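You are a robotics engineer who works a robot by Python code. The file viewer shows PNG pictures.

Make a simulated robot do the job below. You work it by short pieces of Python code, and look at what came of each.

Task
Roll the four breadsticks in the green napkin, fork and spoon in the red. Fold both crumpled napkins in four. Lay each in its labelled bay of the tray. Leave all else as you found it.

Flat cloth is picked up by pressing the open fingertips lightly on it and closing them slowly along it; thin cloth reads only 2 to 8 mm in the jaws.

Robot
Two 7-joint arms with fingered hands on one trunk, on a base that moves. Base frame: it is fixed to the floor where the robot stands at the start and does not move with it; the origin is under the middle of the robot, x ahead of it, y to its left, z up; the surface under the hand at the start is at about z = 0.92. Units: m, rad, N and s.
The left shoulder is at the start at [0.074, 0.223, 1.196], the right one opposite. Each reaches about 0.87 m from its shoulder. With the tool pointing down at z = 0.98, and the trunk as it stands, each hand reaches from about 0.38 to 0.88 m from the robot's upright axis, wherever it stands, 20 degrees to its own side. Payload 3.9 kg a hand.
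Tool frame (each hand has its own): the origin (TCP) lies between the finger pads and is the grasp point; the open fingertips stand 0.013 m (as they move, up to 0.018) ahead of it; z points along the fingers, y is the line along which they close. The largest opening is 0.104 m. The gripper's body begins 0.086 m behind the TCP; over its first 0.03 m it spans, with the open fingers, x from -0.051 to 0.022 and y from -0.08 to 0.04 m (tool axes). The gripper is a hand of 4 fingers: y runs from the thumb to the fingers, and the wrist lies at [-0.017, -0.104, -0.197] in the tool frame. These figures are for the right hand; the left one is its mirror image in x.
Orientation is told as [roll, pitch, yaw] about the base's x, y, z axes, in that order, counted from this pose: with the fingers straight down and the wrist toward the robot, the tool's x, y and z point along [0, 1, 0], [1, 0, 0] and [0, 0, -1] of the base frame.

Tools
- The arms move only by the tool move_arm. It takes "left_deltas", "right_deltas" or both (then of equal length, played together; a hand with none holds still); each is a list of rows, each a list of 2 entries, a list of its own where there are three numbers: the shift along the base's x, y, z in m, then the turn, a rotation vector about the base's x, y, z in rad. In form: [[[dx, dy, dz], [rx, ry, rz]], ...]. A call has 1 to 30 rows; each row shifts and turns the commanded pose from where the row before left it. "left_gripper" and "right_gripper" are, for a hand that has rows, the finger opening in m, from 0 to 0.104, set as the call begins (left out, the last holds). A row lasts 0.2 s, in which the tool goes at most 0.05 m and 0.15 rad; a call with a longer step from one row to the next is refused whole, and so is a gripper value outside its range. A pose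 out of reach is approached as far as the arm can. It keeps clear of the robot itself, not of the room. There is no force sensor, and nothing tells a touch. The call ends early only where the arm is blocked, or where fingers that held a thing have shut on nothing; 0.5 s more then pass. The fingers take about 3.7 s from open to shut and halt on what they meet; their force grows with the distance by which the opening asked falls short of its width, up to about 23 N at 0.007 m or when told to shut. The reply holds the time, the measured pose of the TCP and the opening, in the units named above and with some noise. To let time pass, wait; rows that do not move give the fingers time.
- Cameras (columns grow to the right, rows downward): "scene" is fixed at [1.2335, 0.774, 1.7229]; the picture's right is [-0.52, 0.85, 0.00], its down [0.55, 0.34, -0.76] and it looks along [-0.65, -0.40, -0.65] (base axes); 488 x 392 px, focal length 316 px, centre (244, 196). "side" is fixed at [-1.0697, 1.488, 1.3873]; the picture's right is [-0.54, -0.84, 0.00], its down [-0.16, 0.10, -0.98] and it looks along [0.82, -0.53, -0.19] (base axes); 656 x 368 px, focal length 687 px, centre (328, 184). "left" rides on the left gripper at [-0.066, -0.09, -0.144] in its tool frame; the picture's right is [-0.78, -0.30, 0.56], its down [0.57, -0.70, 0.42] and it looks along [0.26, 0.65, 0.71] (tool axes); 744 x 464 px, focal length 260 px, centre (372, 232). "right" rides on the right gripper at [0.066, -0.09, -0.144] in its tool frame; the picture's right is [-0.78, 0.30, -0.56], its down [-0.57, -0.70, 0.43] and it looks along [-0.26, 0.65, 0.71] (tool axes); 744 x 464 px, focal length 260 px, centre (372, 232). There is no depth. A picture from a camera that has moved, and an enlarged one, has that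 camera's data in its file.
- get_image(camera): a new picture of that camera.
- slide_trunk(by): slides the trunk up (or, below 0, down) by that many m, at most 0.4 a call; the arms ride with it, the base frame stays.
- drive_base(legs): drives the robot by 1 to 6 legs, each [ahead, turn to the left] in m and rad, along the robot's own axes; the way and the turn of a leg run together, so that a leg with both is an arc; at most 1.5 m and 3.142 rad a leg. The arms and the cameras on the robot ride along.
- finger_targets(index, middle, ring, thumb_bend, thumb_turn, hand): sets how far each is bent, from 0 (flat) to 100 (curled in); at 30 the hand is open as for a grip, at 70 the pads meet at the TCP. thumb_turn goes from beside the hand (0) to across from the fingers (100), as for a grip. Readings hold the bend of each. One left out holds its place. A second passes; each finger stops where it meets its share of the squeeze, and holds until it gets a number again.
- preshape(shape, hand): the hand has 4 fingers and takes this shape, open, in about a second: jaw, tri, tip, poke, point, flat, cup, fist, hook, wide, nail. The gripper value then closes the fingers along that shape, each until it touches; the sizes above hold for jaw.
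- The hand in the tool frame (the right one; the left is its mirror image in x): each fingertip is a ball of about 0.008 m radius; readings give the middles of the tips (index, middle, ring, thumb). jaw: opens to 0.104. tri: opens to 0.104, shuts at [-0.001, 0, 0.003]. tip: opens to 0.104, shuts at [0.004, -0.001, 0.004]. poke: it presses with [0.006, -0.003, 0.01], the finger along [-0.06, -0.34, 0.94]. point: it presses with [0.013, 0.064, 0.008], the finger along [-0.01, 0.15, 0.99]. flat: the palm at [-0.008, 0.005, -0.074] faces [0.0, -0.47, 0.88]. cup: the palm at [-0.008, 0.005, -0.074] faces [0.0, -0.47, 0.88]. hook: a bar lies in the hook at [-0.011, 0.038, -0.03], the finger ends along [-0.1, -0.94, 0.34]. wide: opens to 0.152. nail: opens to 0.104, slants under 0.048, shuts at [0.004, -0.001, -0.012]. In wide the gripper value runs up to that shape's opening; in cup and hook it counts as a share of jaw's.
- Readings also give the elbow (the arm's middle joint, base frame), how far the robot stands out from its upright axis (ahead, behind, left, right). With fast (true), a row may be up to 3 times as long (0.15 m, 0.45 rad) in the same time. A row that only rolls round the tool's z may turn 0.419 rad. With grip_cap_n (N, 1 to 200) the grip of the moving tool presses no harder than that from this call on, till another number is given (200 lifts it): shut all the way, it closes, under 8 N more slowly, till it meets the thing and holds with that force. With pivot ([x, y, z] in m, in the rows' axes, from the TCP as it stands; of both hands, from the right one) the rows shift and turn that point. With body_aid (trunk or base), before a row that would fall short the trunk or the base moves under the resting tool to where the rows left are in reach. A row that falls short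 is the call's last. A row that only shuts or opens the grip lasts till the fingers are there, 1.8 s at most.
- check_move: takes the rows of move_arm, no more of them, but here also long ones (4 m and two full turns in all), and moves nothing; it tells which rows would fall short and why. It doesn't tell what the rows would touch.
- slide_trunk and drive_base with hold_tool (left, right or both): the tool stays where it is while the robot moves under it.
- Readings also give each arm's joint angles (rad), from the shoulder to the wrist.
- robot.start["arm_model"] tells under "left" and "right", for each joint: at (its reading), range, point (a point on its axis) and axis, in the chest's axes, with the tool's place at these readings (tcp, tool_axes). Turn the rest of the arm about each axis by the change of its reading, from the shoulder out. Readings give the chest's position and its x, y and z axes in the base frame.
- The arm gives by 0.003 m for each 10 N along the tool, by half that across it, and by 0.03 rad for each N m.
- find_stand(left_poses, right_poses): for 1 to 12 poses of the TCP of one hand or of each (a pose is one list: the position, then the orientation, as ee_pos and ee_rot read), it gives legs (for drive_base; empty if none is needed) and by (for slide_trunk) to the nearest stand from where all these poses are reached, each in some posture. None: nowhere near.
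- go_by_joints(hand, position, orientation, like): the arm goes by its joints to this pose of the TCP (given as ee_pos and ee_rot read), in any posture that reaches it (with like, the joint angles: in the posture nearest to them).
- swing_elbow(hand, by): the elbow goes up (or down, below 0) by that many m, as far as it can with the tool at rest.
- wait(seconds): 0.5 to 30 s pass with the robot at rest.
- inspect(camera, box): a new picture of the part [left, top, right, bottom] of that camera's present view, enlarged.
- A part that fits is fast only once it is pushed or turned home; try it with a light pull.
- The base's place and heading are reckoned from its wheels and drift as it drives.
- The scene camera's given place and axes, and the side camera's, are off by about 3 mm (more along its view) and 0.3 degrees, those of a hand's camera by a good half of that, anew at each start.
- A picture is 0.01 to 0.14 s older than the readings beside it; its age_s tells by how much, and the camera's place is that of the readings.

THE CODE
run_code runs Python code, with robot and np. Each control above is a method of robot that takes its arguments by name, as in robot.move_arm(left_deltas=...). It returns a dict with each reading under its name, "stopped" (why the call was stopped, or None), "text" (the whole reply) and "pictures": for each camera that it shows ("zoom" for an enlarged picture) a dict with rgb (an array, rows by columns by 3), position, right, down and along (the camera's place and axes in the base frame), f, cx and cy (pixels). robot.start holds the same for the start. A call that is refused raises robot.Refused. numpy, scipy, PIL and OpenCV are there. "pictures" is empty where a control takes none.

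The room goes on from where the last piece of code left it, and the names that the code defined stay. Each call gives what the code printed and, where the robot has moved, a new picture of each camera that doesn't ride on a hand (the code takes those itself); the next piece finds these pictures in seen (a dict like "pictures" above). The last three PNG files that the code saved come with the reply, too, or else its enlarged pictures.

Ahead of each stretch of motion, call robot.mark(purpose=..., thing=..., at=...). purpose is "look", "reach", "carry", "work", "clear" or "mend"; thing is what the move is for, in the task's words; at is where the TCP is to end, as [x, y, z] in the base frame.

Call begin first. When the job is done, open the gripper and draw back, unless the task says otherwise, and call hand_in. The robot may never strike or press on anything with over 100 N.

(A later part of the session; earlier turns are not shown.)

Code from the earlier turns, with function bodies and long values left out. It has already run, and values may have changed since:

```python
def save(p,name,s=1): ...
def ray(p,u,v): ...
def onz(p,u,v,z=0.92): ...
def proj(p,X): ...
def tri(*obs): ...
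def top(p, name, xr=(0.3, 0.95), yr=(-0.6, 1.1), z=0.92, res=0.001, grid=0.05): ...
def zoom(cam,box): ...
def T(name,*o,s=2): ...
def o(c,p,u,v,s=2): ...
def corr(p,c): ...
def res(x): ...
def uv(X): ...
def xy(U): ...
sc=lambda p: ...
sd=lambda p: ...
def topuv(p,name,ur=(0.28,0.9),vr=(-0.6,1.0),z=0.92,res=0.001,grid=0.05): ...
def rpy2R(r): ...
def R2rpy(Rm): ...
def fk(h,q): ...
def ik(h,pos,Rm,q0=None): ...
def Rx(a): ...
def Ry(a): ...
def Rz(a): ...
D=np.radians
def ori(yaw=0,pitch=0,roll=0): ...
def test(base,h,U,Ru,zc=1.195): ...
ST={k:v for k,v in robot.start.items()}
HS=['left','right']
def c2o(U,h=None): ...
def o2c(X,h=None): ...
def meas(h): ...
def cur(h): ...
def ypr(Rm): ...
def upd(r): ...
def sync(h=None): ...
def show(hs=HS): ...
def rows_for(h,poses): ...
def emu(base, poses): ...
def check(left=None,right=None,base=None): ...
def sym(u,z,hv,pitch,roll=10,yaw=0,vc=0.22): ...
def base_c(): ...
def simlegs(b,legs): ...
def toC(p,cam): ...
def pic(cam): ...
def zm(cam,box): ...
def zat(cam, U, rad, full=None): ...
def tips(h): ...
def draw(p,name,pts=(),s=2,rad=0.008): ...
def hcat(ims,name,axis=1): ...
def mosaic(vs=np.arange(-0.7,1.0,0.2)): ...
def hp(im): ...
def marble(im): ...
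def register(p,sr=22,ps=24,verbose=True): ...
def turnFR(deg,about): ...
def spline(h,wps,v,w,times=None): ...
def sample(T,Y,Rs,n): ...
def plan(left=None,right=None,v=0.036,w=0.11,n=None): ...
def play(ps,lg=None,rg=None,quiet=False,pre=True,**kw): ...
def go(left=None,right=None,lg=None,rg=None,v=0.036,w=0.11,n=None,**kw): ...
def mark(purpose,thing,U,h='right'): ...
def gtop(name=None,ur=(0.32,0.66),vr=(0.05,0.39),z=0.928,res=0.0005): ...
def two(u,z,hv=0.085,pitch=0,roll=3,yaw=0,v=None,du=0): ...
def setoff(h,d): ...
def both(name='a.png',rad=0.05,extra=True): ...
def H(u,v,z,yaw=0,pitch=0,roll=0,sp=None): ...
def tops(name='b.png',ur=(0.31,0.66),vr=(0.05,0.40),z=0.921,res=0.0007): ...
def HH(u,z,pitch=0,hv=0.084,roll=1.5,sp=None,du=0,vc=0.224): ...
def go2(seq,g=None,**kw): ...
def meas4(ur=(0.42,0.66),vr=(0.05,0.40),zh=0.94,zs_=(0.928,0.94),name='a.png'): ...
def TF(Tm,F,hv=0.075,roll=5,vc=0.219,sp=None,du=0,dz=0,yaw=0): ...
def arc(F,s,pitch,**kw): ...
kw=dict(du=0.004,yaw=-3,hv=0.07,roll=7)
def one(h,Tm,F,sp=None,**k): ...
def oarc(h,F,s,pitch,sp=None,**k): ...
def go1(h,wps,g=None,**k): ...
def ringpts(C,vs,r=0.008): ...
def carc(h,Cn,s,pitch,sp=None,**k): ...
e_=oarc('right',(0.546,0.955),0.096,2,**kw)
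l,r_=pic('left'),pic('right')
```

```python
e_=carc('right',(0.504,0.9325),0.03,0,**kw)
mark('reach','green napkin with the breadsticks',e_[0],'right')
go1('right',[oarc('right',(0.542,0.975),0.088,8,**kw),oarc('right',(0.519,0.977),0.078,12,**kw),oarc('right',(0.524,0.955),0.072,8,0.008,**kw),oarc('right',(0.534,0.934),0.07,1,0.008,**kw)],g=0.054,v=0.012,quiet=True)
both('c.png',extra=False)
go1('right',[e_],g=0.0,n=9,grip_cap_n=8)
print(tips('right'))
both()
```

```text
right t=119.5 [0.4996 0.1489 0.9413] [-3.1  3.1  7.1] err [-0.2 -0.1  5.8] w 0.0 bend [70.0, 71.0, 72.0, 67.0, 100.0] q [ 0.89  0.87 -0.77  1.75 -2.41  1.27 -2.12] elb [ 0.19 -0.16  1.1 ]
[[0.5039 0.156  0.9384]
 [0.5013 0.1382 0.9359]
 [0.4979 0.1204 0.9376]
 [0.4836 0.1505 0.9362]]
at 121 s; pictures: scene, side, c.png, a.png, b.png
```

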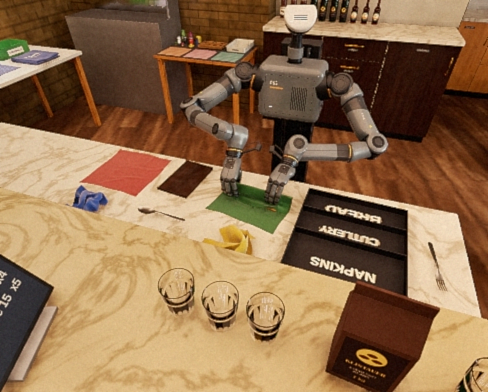

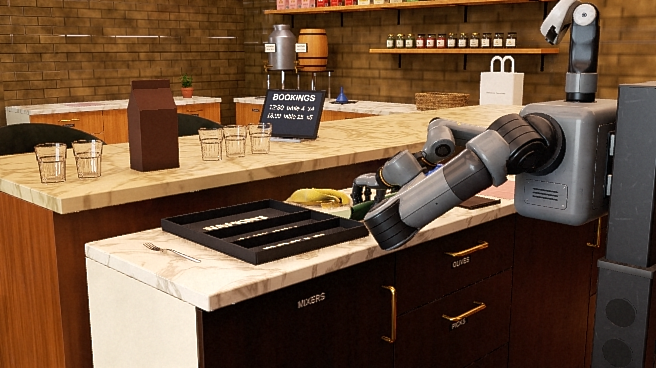

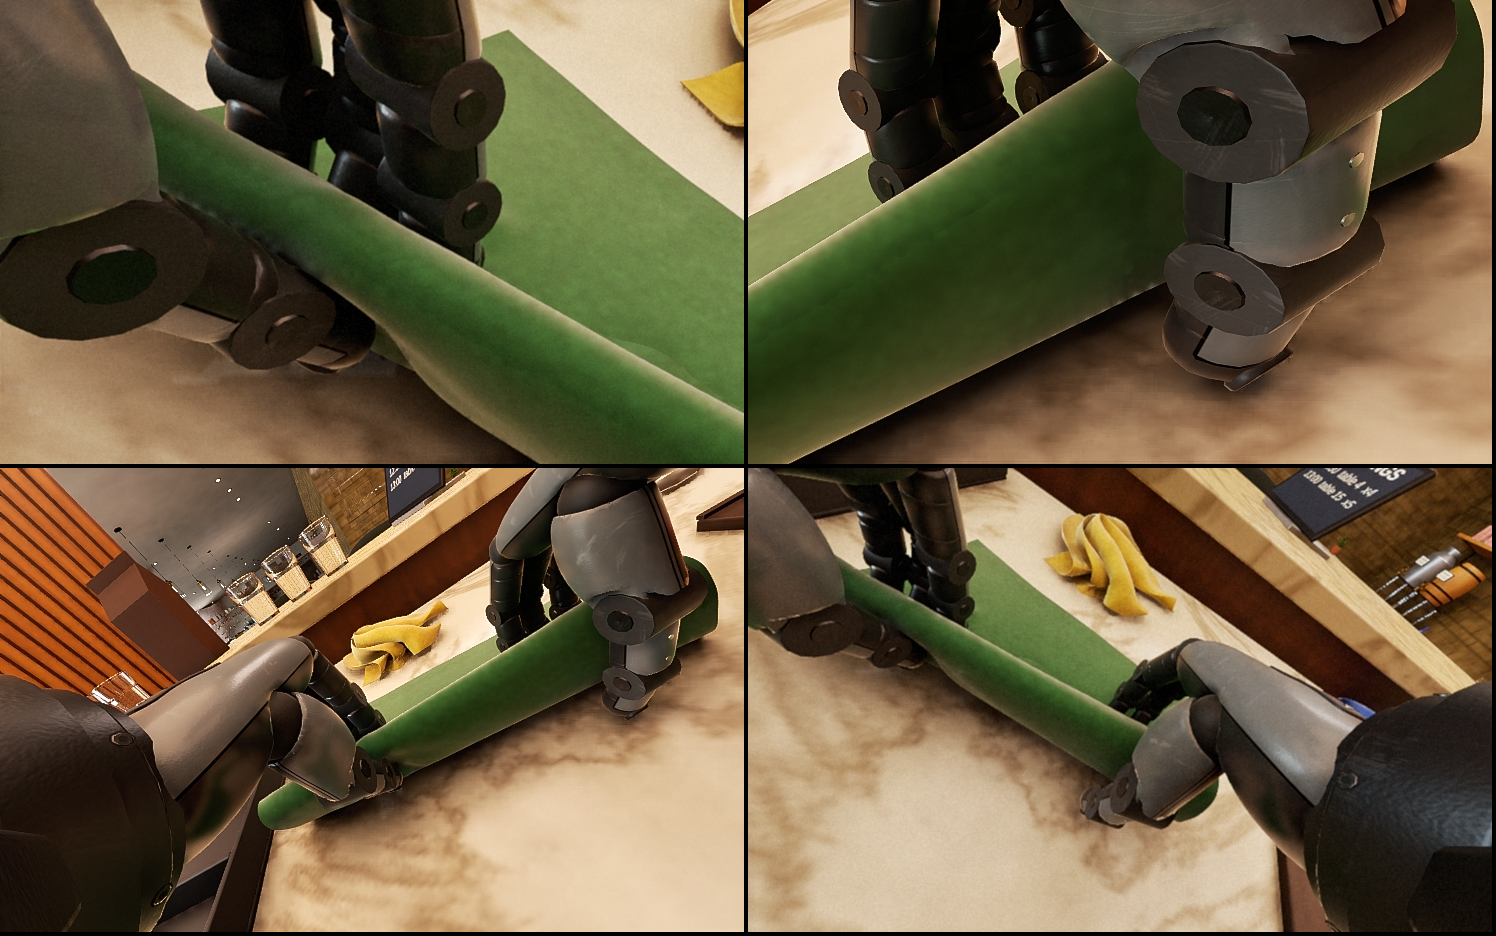

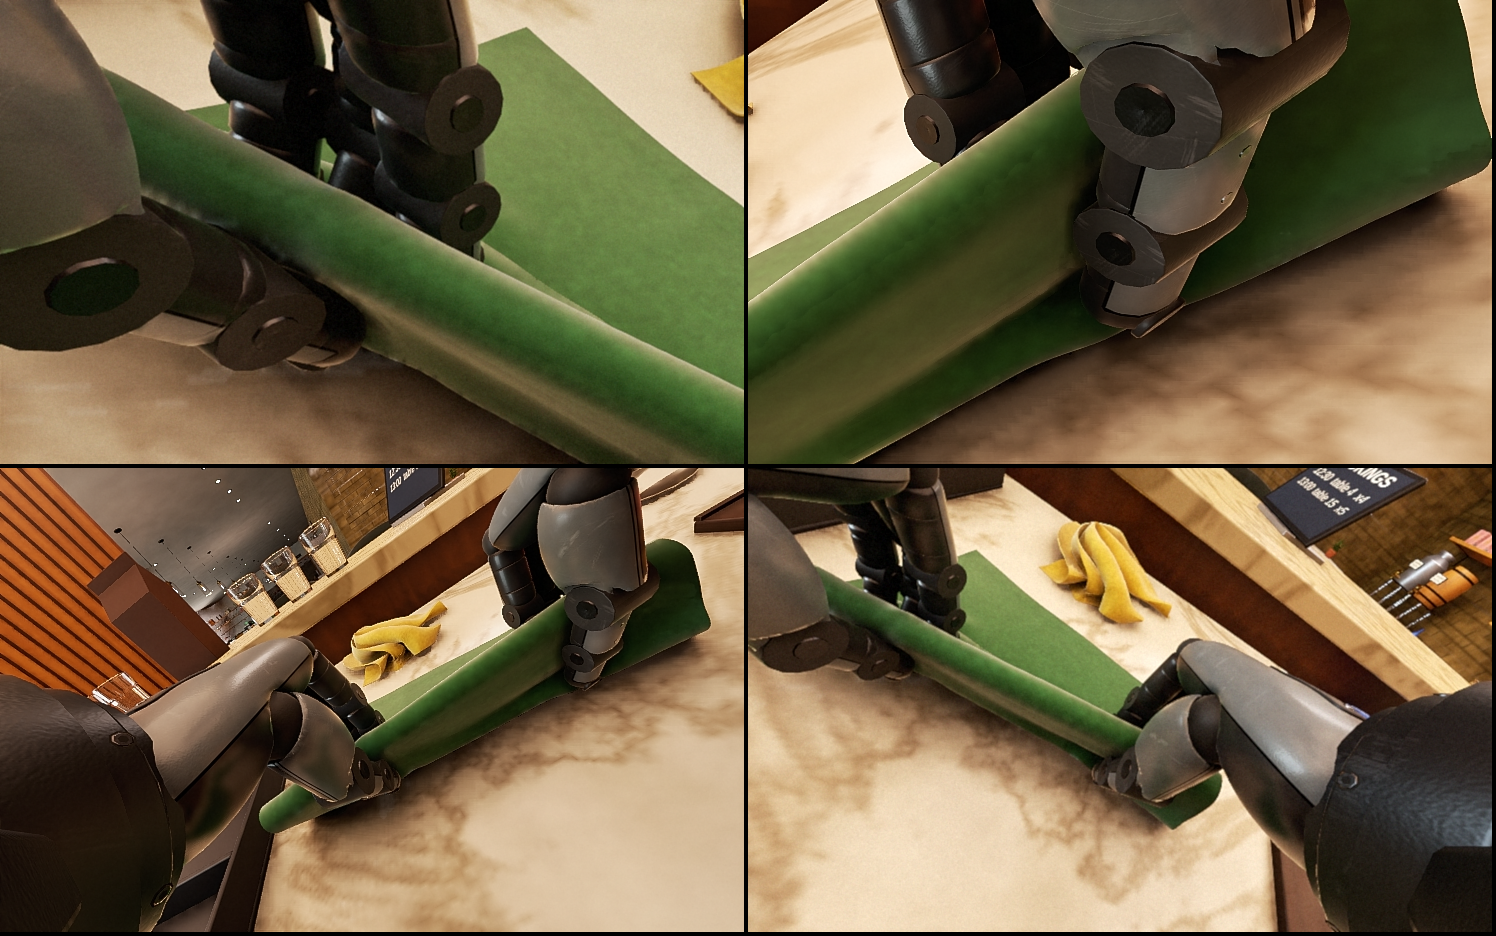

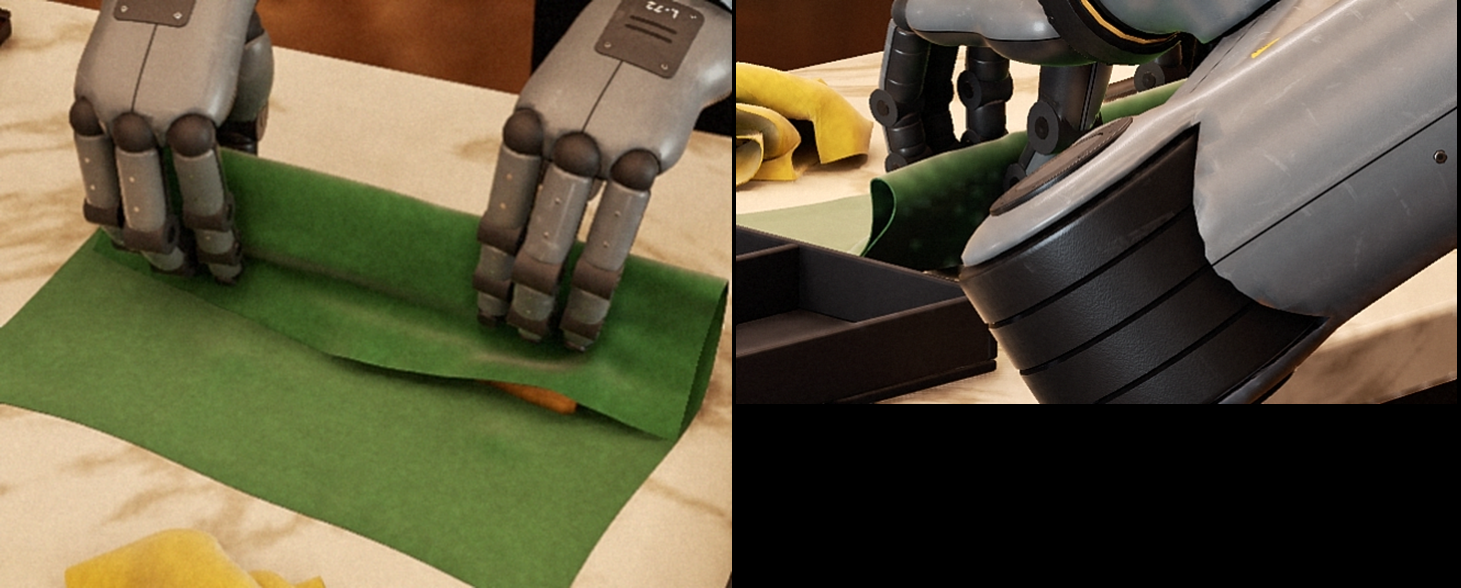

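```python
mark('mend','breadstick',meas('right')[0])
p,Rm=cur('right'); go(right=[(p+[0,0,0.0065],Rm)],n=2)
zs=zat('scene',(0.52,0.22,0.93),0.10)
top(zs,'a.png',(0.44,0.66),(0.06,0.38),0.927,0.00025,0.02)
```

```text
right t=121.5 [0.5001 0.1493 0.9428] [-3.1  2.9  7. ] err [0.3 0.3 0.8] w 0.0 bend [70.0, 71.0, 72.0, 67.0, 100.0] q [ 0.88  0.86 -0.75  1.75 -2.42  1.28 -2.13] elb [ 0.19 -0.16  1.1 ]
at 122 s; pictures: scene, side, a.png
```

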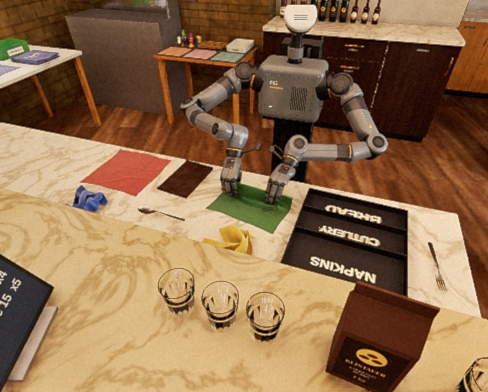

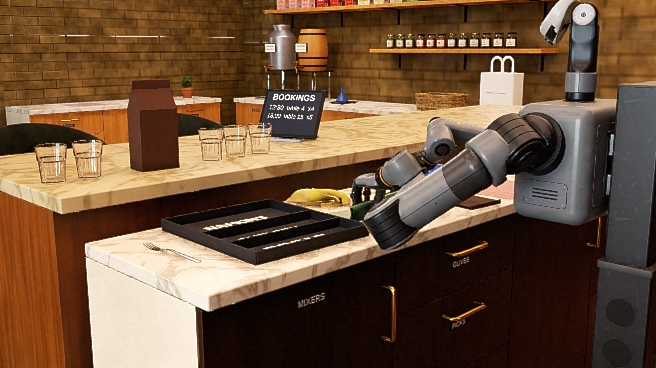

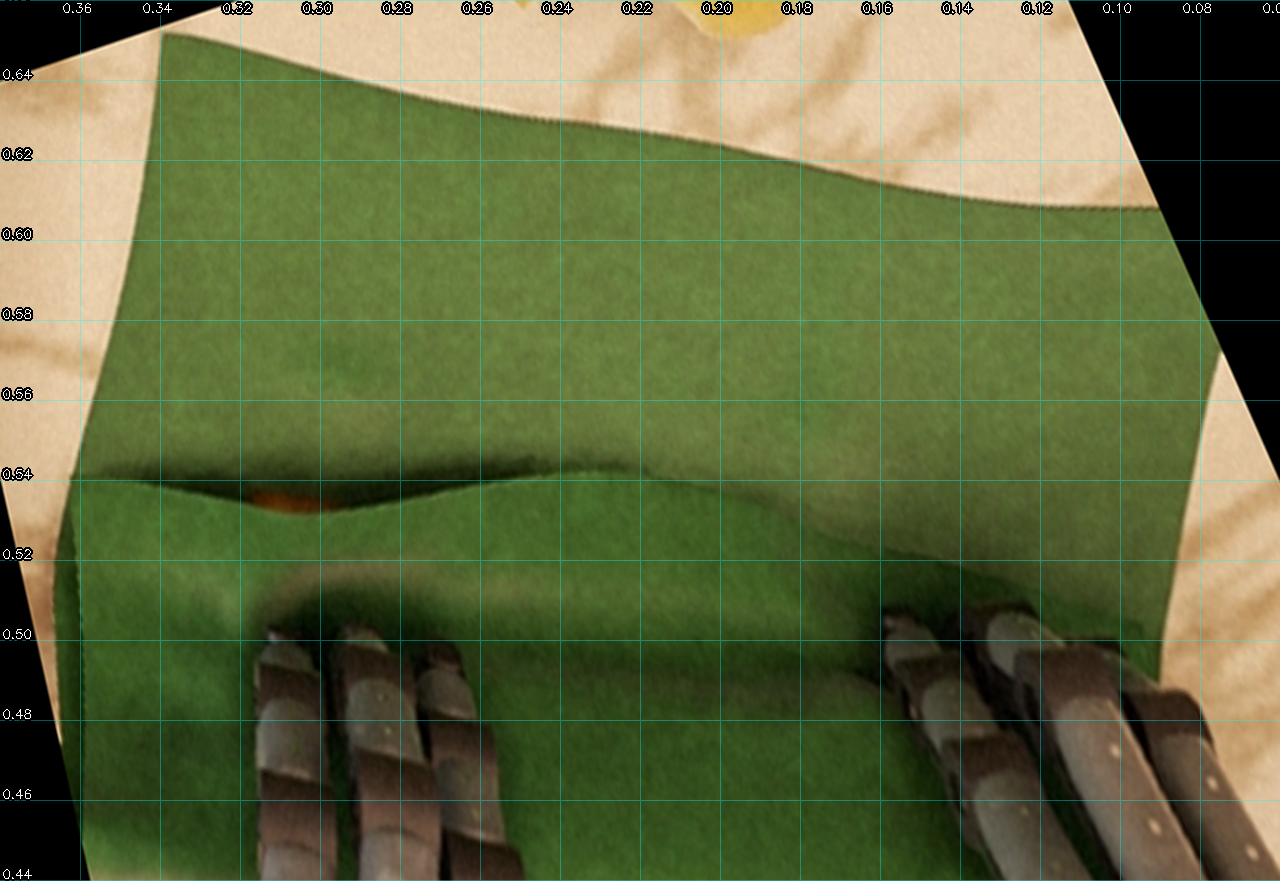

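```python
e_=carc('left',(0.498,0.9325),0.029,0,**kw)
mark('mend','breadstick',e_[0],'left')
go1('left',[carc('left',(0.502,0.952),0.045,13,**kw),oarc('left',(0.541,0.952),0.076,6,**kw),oarc('left',(0.546,0.9335),0.076,1,0.008,**kw)],g=0.06,n=9,quiet=True)
both('c.png',extra=False)
go1('left',[e_],g=0.006,n=9,grip_cap_n=8)
print(tips('left'))
both()
```

```text
left t=127.1 [0.5012 0.2897 0.9357] [-3.1  3.2 -7.1] err [-0.7  0.7  0.2] w 0.0103 bend [69.0, 70.0, 70.0, 63.0, 100.0] q [ 0.76  0.77 -0.91  1.94  0.5  -1.27  1.16] elb [0.18 0.61 1.06]
[[0.5096 0.2812 0.9334]
 [0.5115 0.2997 0.932 ]
 [0.5103 0.3191 0.9316]
 [0.4849 0.2902 0.9325]]
at 128 s; pictures: scene, side, c.png, a.png, b.png
```

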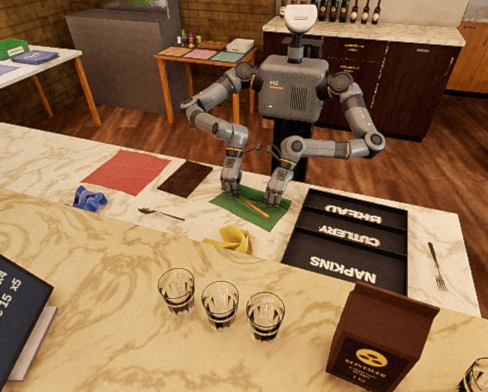

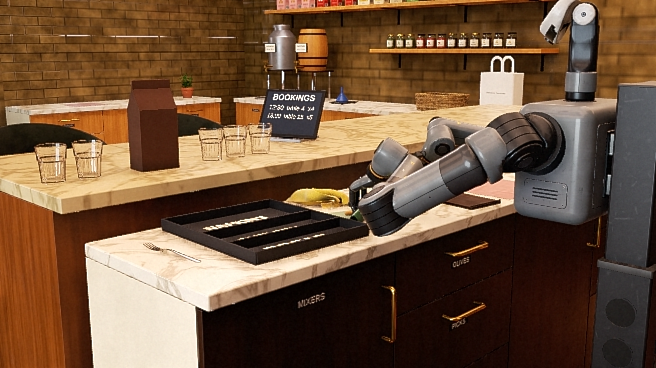

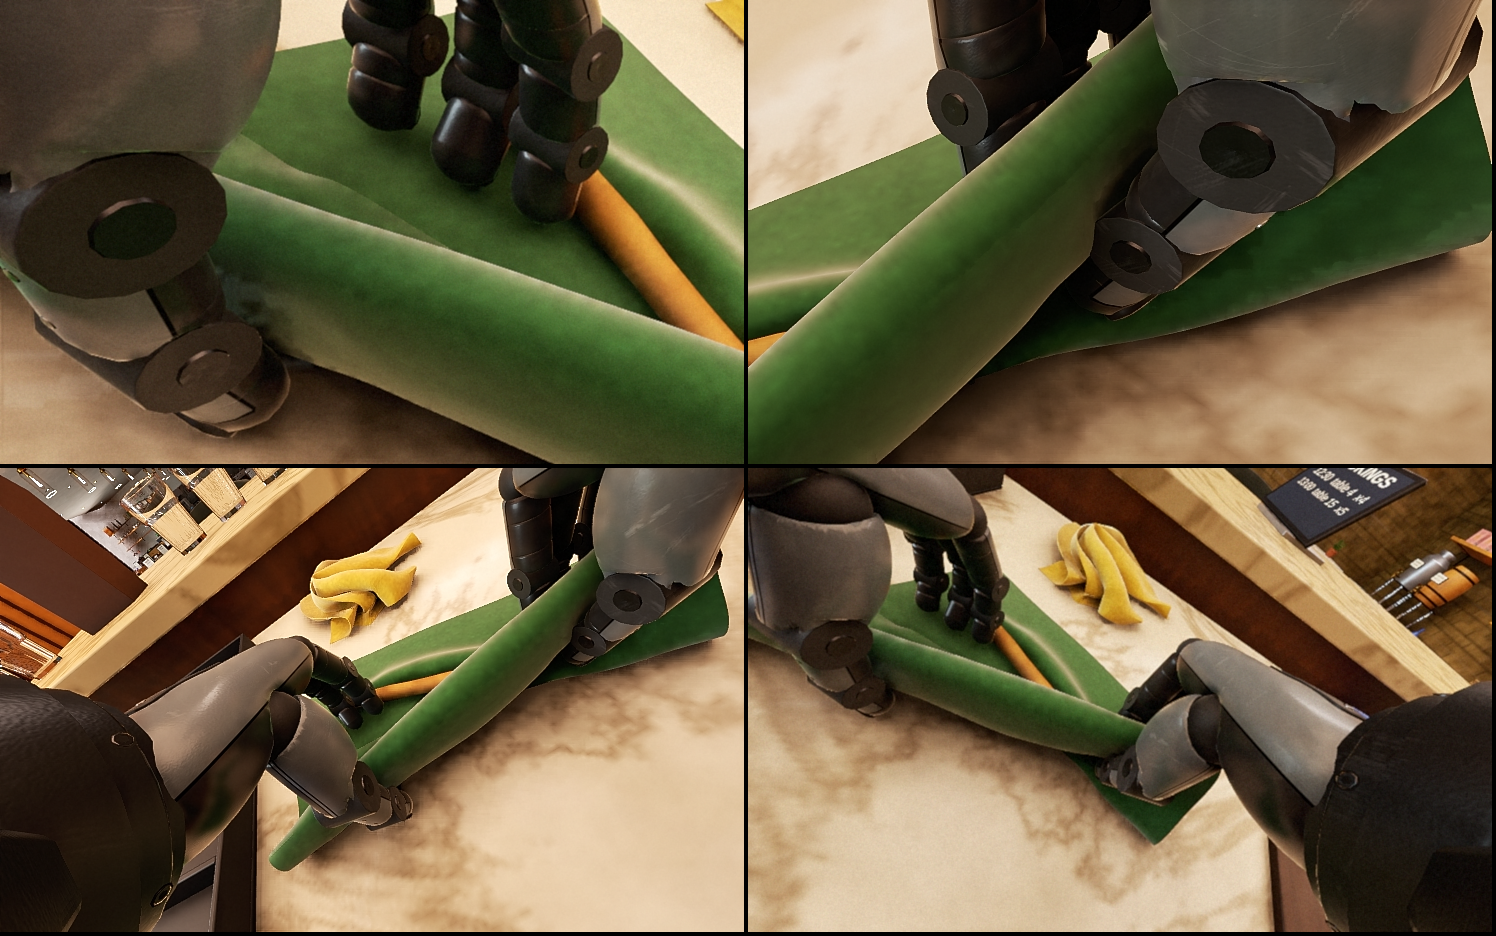

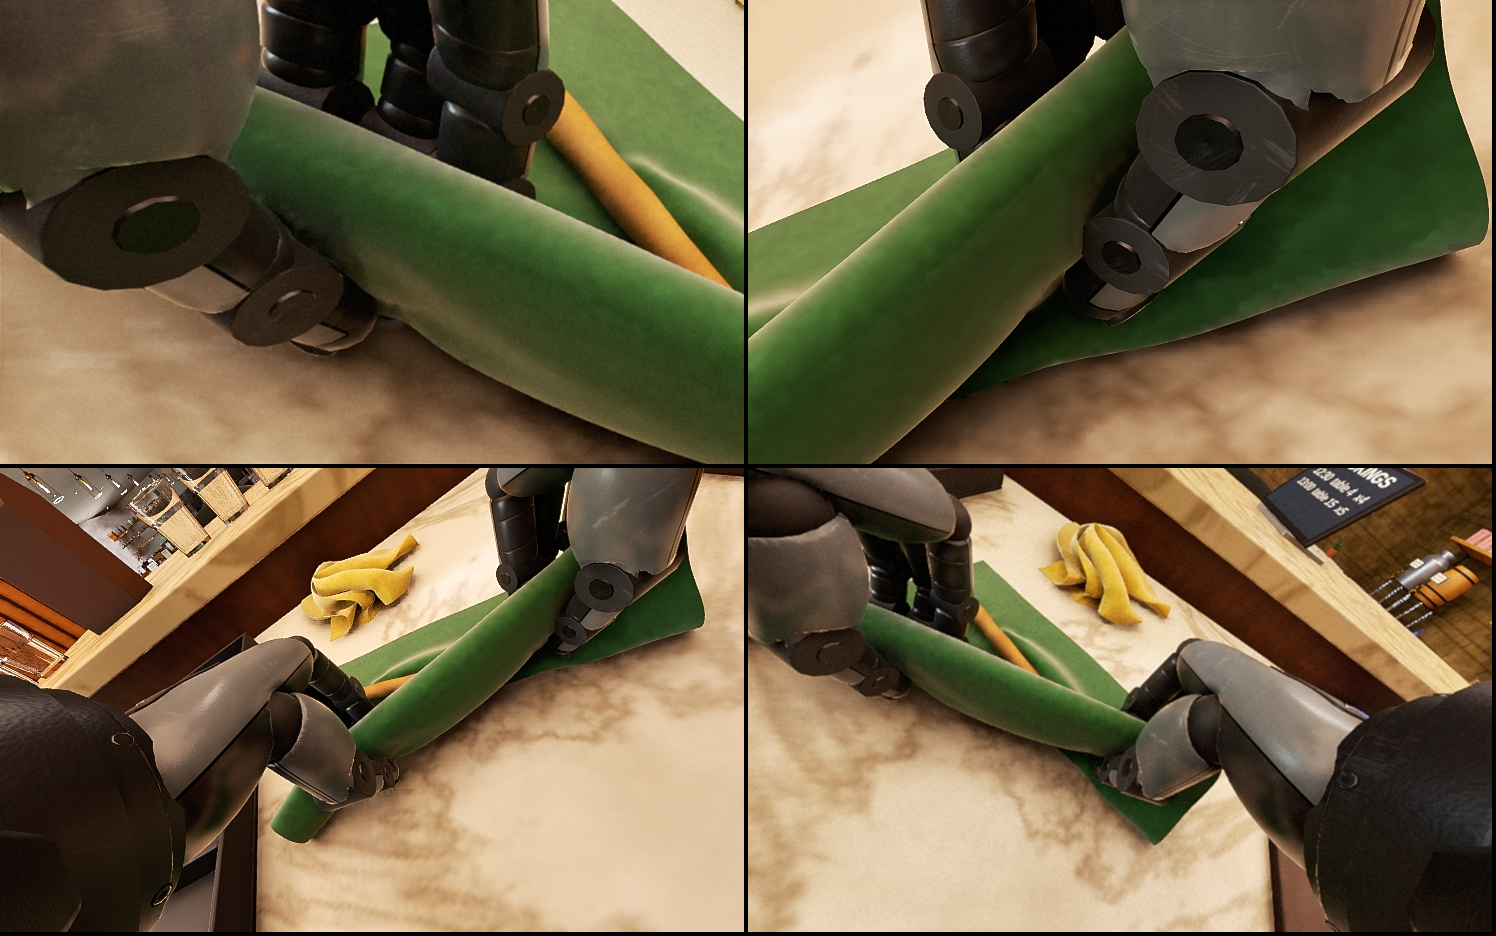

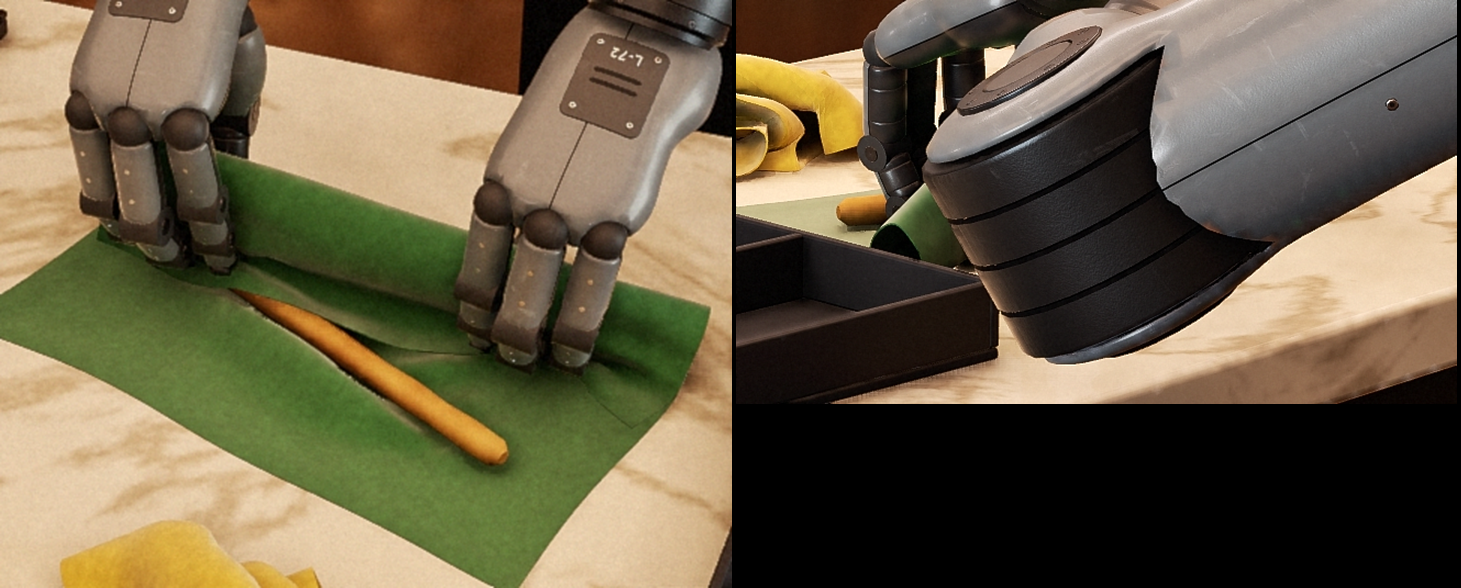

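```python
meas4(ur=(0.42,0.66),zh=0.93,zs_=(0.921,0.927))
show()
```

```text
left t=127.1 [0.5012 0.2897 0.9357] [-3.1  3.2 -7.1] err [-0.7  0.7  0.2] w 0.0103 bend [69.0, 70.0, 70.0, 63.0, 100.0] q [ 0.76  0.77 -0.91  1.94  0.5  -1.27  1.16] elb [0.18 0.61 1.06]
right t=127.1 [0.5    0.1491 0.9435] [-3.1  2.9  7.1] err [0.2 0.1 1.5] w 0.0 bend [71.0, 71.0, 72.0, 68.0, 100.0] q [ 0.88  0.86 -0.75  1.75 -2.42  1.28 -2.13] elb [ 0.19 -0.16  1.1 ]
at 128 s; pictures: a.png
```

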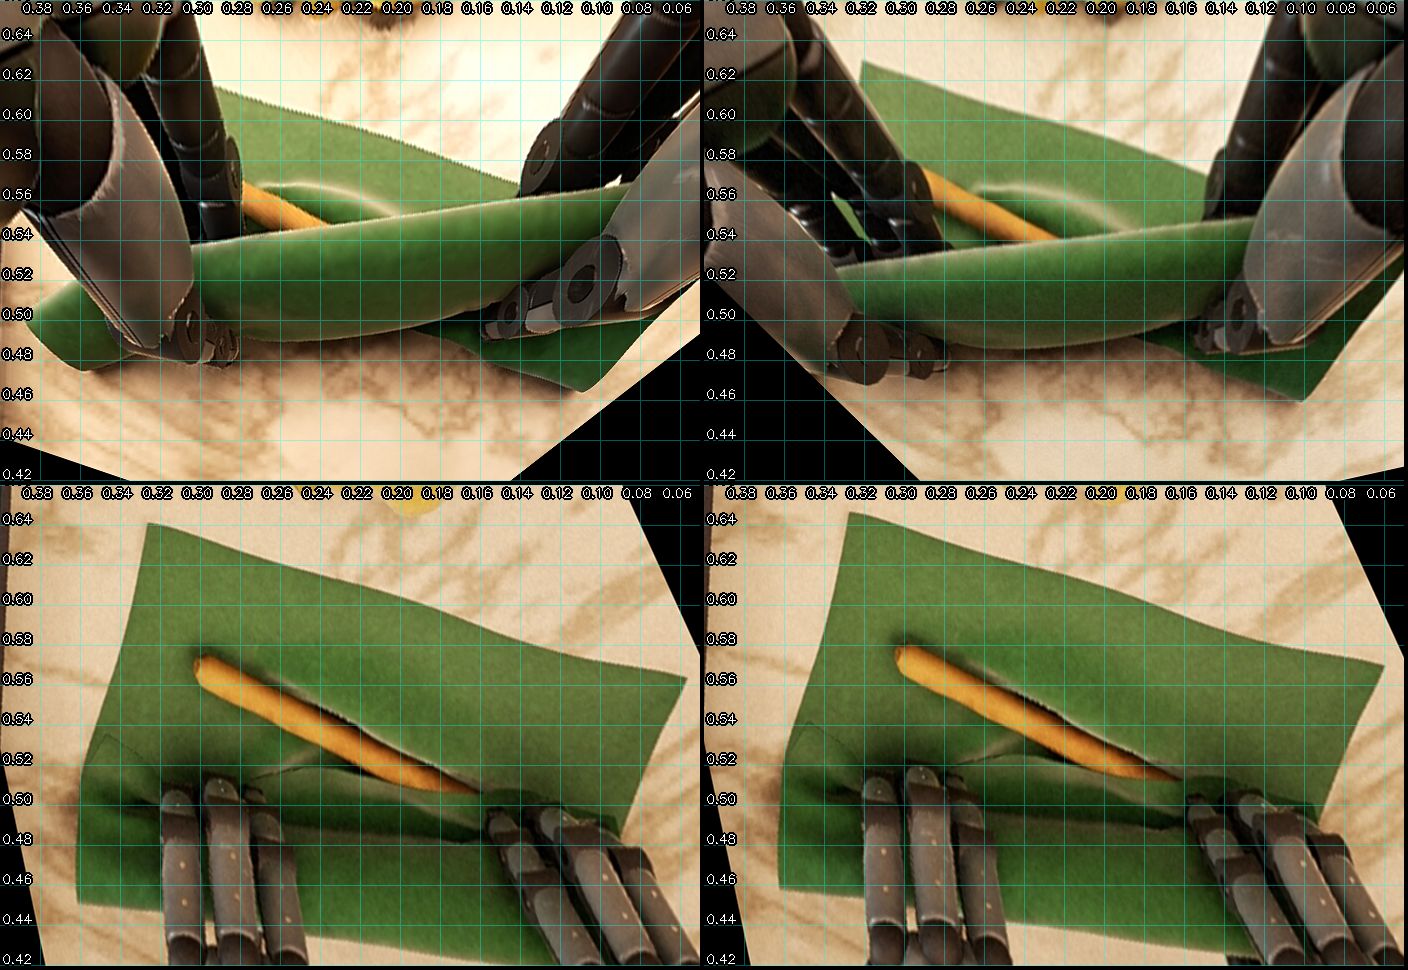

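```python
mark('mend','green napkin',[0.457,0.152,0.94])
go([H(0.500,0.290,0.936,-8,3,-7),H(0.497,0.290,0.936,-16,5,-7)],[H(0.487,0.150,0.952,-8,8,7),H(0.457,0.155,0.939,-16,14,7)],v=0.008,quiet=True)
both('c.png',extra=False)
try: go([H(0.488,0.2925,0.938,-16,7,-7)],[H(0.444,0.1585,0.941,-16,13,7)],lg=0.05,rg=0.05,n=7,quiet=True)
except RuntimeError as ex: print(ex)
go([H(0.488,0.2925,0.962,-16,5,-7),H(0.52,0.29,0.99,-20,0,-3)],[H(0.444,0.1585,0.965,-16,8,7),H(0.44,0.12,0.99,-16,0,3)],lg=0.05,rg=0.05,v=0.012)
meas4(ur=(0.38,0.66),zh=0.93,zs_=(0.921,0.93)); both('b.png',extra=False)
```

```text
left t=133.1 [0.519  0.2905 0.9901] [-20.3  -0.2  -3.1] err [-1.   0.5  0.1] w 0.0496 bend [51.0, 50.0, 51.0, 51.0, 100.0] q [ 0.95  0.83 -0.87  1.87  0.87 -1.24  0.78] elb [0.2  0.61 1.11]
right t=133.1 [0.44   0.1191 0.9899] [-15.9  -0.1   2.9] err [ 0.  -0.9 -0.1] w 0.0505 bend [51.0, 51.0, 51.0, 50.0, 100.0] q [ 0.97  0.98 -0.76  1.96 -2.34  1.61 -1.87] elb [ 0.19 -0.18  1.14]
at 133 s; pictures: scene, side, c.png, a.png, b.png
```

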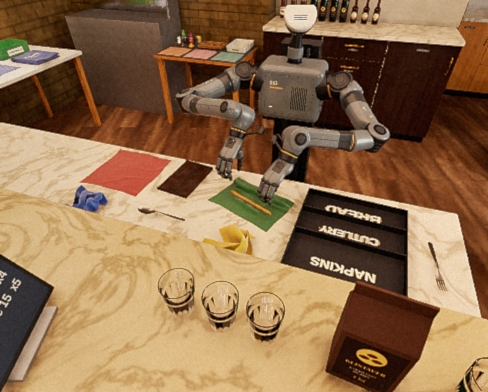

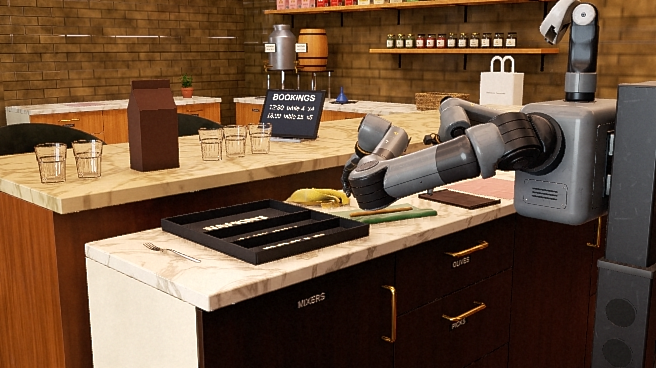

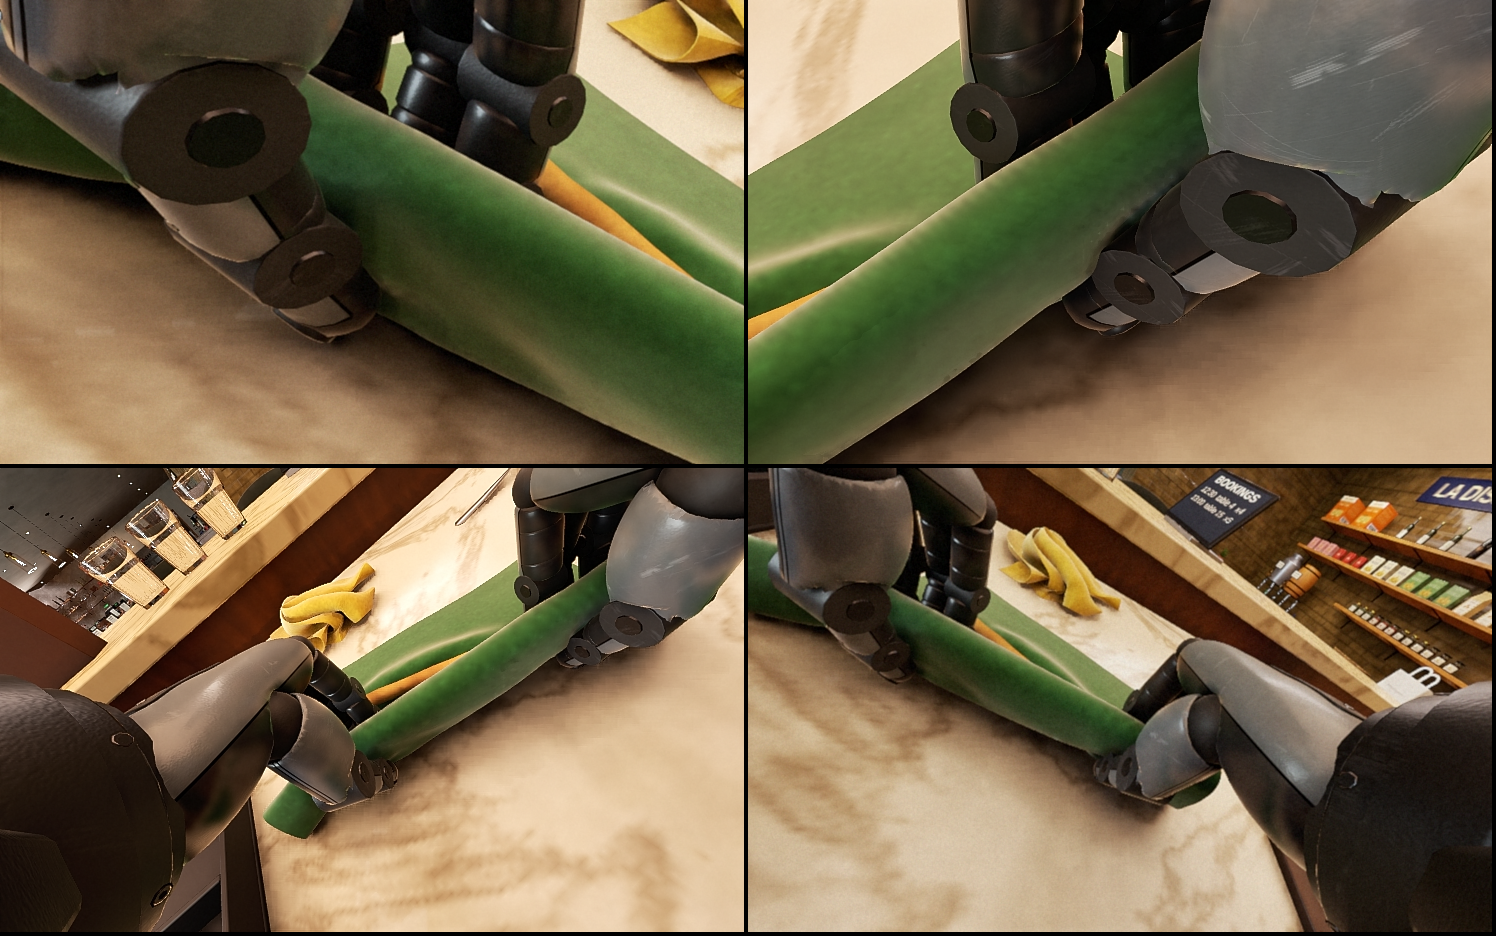

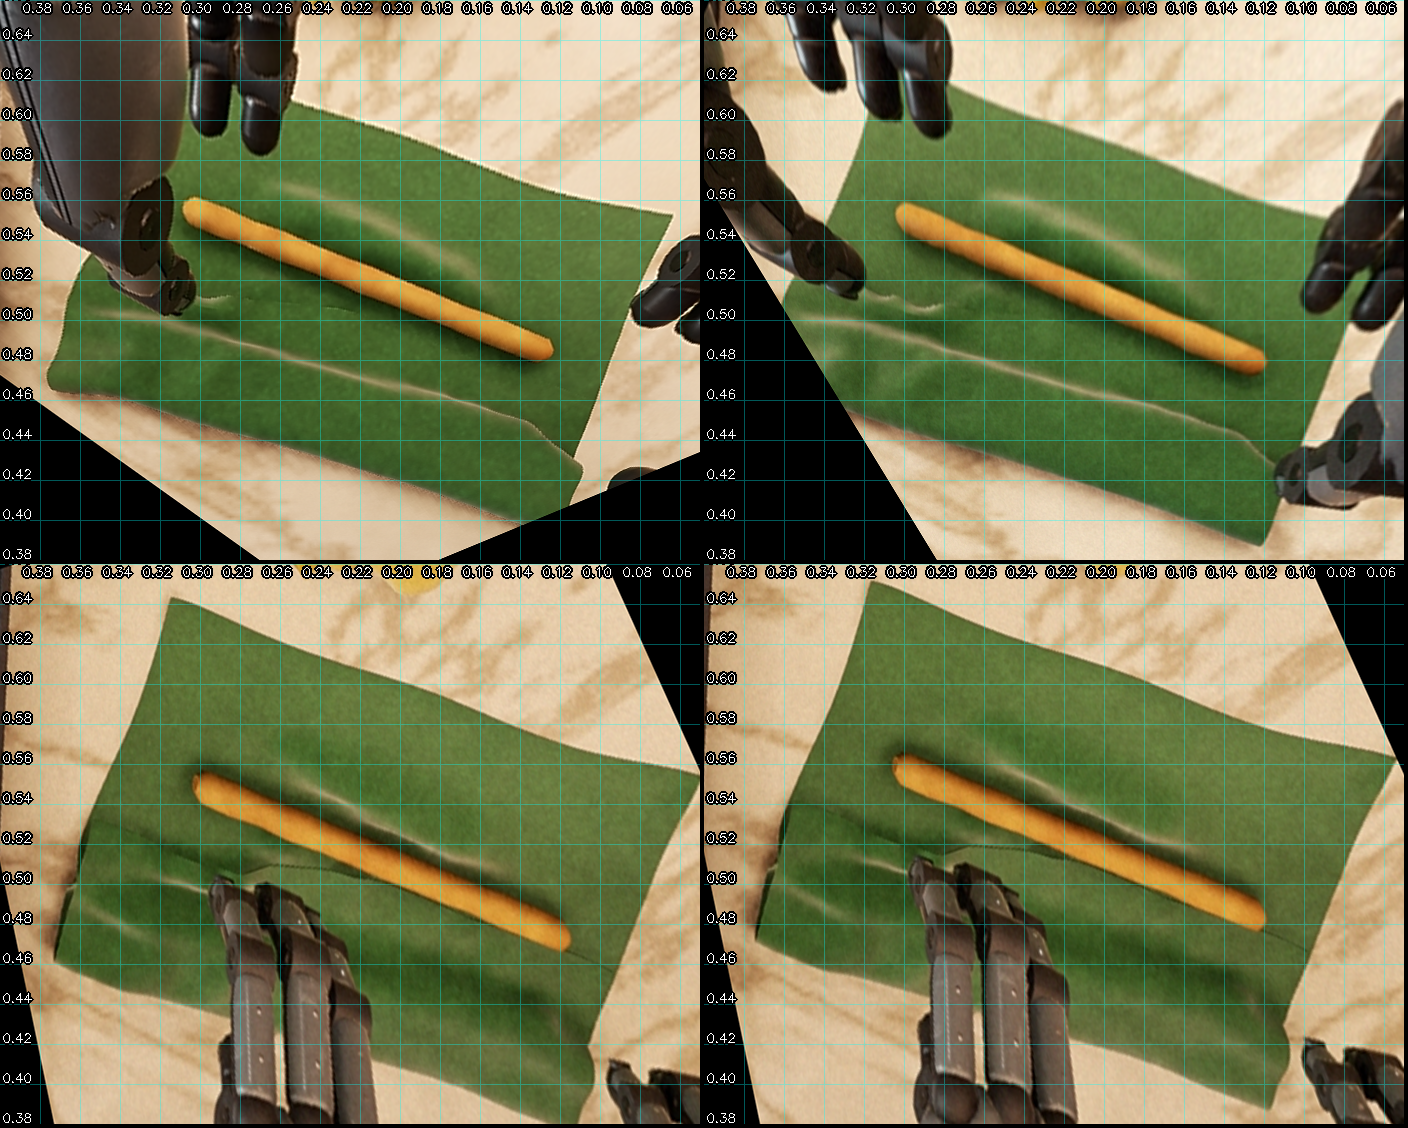

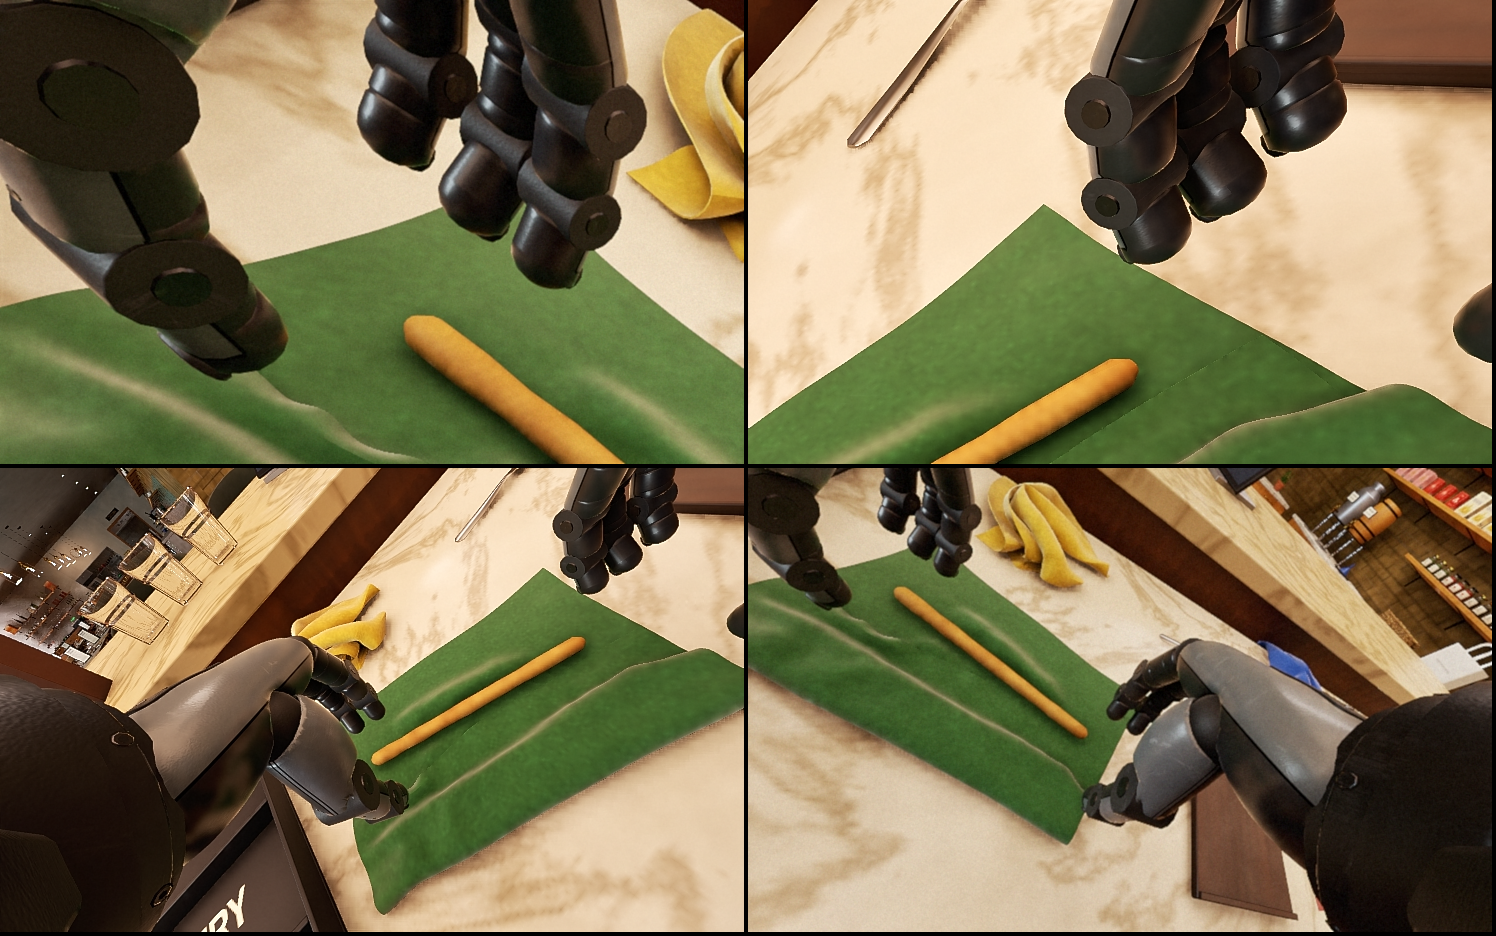

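```python
def FRM(c,phi):
    c=np.array([c[0],c[1],0.]); Rm=Rz(D(phi))
    return lambda a,b,z: c+Rm@np.array([a,b,0])+[0,0,z]
def flatpose(h,Pt,yaw,pitch=27,roll=0,sp=None):
    # Pt: where the middle fingertip's centre shall be, hand in shape flat
    sg=1 if h=='right' else -1
    Ru=ori(yaw,pitch,sg*roll); return (np.array(Pt)-Ru@np.array([-0.011*sg,0.105,-0.019]),Ru)+((sp,) if sp else ())
for c,phi in (((0.45,0.232),-16),((0.50,0.225),0)):
    f=FRM(c,phi)
    for hv in (0.07,):
        L_=[flatpose('left',f(a,hv,z),phi) for a,z in ((0.06,0.98),(0.06,0.942),(-0.04,0.942))]
        R_=[flatpose('right',f(a,-hv,z),phi) for a,z in ((0.06,0.98),(0.06,0.942),(-0.04,0.942))]
        print(c,phi); r=robot.check_move(left_deltas=rows_for('left',L_),right_deltas=rows_for('right',R_)); print(r['text'][:700])
        for h,ps in (('left',L_),('right',R_)): print(test((-0.103,0.22,0),h,np.round(ps[-1][0],3),ps[-1][1]))
```

```text
(0.45, 0.232) -16
every row is in reach
left fingertips at the last pose, as now bent (base frame): [[0.299, 0.385, 0.888], [0.301, 0.406, 0.888], [0.301, 0.427, 0.891], [0.24, 0.398, 0.859]]
right fingertips at the last pose, as now bent (base frame): [[0.294, 0.286, 0.892], [0.293, 0.265, 0.892], [0.29, 0.245, 0.895], [0.234, 0.28, 0.862]]
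l [0.346 0.323 0.877] e=0.000/0.00 q=[-0.26  0.67 -0.7   2.32 -0.45 -0.77  0.88] elbow z 0.96
r [0.314 0.21  0.877] e=0.000/0.00 q=[ 1.51  0.41 -1.77  2.09 -2.66  1.96 -0.81] elbow z 1.19
(0.5, 0.225) 0
every row is in reach
left fingertips at the last pose, as now bent (base frame): [[0.338, 0.361, 0.888], [0.334, 0.382, 0.888], [0.328, 0.402, 0.891], [0.277, 0.358, 0.859]]
right fingertips at the last pose, as now bent (base frame): [[0.36, 0.266, 0.892], [0.365, 0.245, 0.892], [0.368, 0.224, 0.895], [0.304, 0.243, 0.862]]
l [0.375 0.284 0.877] e=0.000/0.00 q=[ 0.15  0.66 -1.04  2.17 -0.62 -1.26  1.34] elbow z 0.96
r [0.375 0.166 0.877] e=0.000/0.00 q=[ 1.75  0.65 -2.05  2.2  -2.81  1.5  -0.79] elbow z 1.27
at 133 s; pictures: scene, side
```

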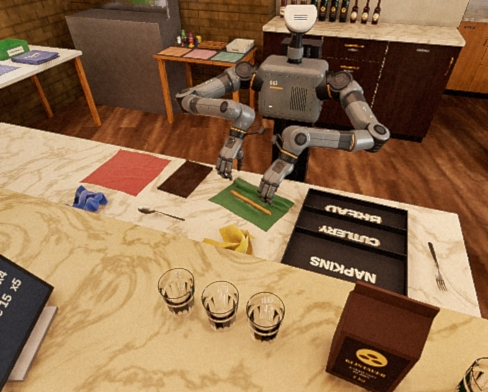

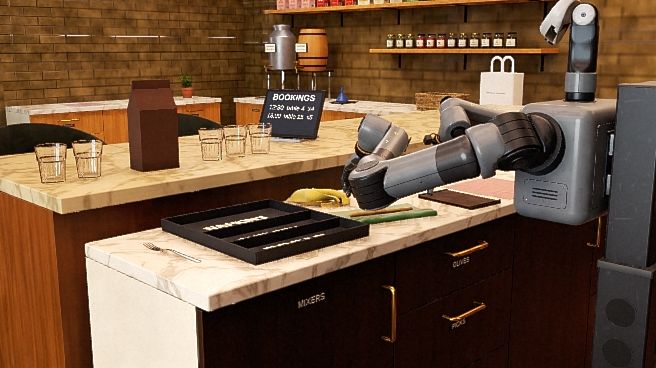

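```python
f=FRM((0.452,0.229),-17)
def flat2(a,z,pitch=26,hv=0.065,toe=9,sp=None,phi=-17,da=0,dz=0): return flatpose('left',f(a+da,hv,z+dz),phi-toe,pitch,0,sp),flatpose('right',f(a-da,-hv,z-dz),phi+toe,pitch,0,sp)
mark('mend','green napkin',flat2(0.08,0.942)[1][0])
upd(robot.preshape(shape='flat',hand='left')); upd(robot.preshape(shape='flat',hand='right'))
print(ST['left_fingertips'],ST['right_fingertips'],ST['right_bend'])
go2([flat2(0.08,0.975)],v=0.025)
print(tips('left'),tips('right'))
hcat([draw(zat('scene',(0.45,0.23,0.96),0.16),None,[],1.5),draw(zat('side',(0.40,0.3,0.97),0.12),None,[],1.1)],'a.png')
hcat([draw(pic(h),None,[],1) for h in HS],'b.png')
```

```text
[[-0.0168, 0.0946, -0.0249], [0.0104, 0.1066, -0.0204], [0.0391, 0.0966, -0.0241], [-0.042, 0.0559, -0.0472]] [[0.0151, 0.0943, -0.0217], [-0.0109, 0.1028, -0.0155], [-0.038, 0.0907, -0.0182], [0.0465, 0.0522, -0.0443]] [1.0, 2.0, 6.0, 74.0, 8.0]
left t=136.6 [0.4654 0.2957 0.9119] [-26.3  25.9   0.2] err [0.1 0.1 0. ] w 0.096 bend [0.0, 0.0, 0.0, 33.0, 0.0] q [ 0.39  0.89 -0.88  2.08  0.02 -0.72  0.98] elb [0.08 0.66 1.02]
right t=136.6 [0.426  0.1657 0.9116] [-8.1 26.1  0.2] err [ 0.1 -0.7 -0.3] w 0.096 bend [1.0, 1.0, 0.0, 33.0, 0.0] q [ 1.34  0.88 -1.52  2.13 -2.86  1.54 -1.28] elb [ 0.24 -0.13  1.19]
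[[0.5245 0.2476 0.9756]
 [0.5479 0.2663 0.9768]
 [0.5511 0.2968 0.9759]
 [0.4733 0.2447 0.9787]] [[0.5024 0.1717 0.9744]
 [0.5096 0.1431 0.976 ]
 [0.4963 0.1167 0.9759]
 [0.462  0.2028 0.9783]]
at 137 s; pictures: scene, side, a.png, b.png
```

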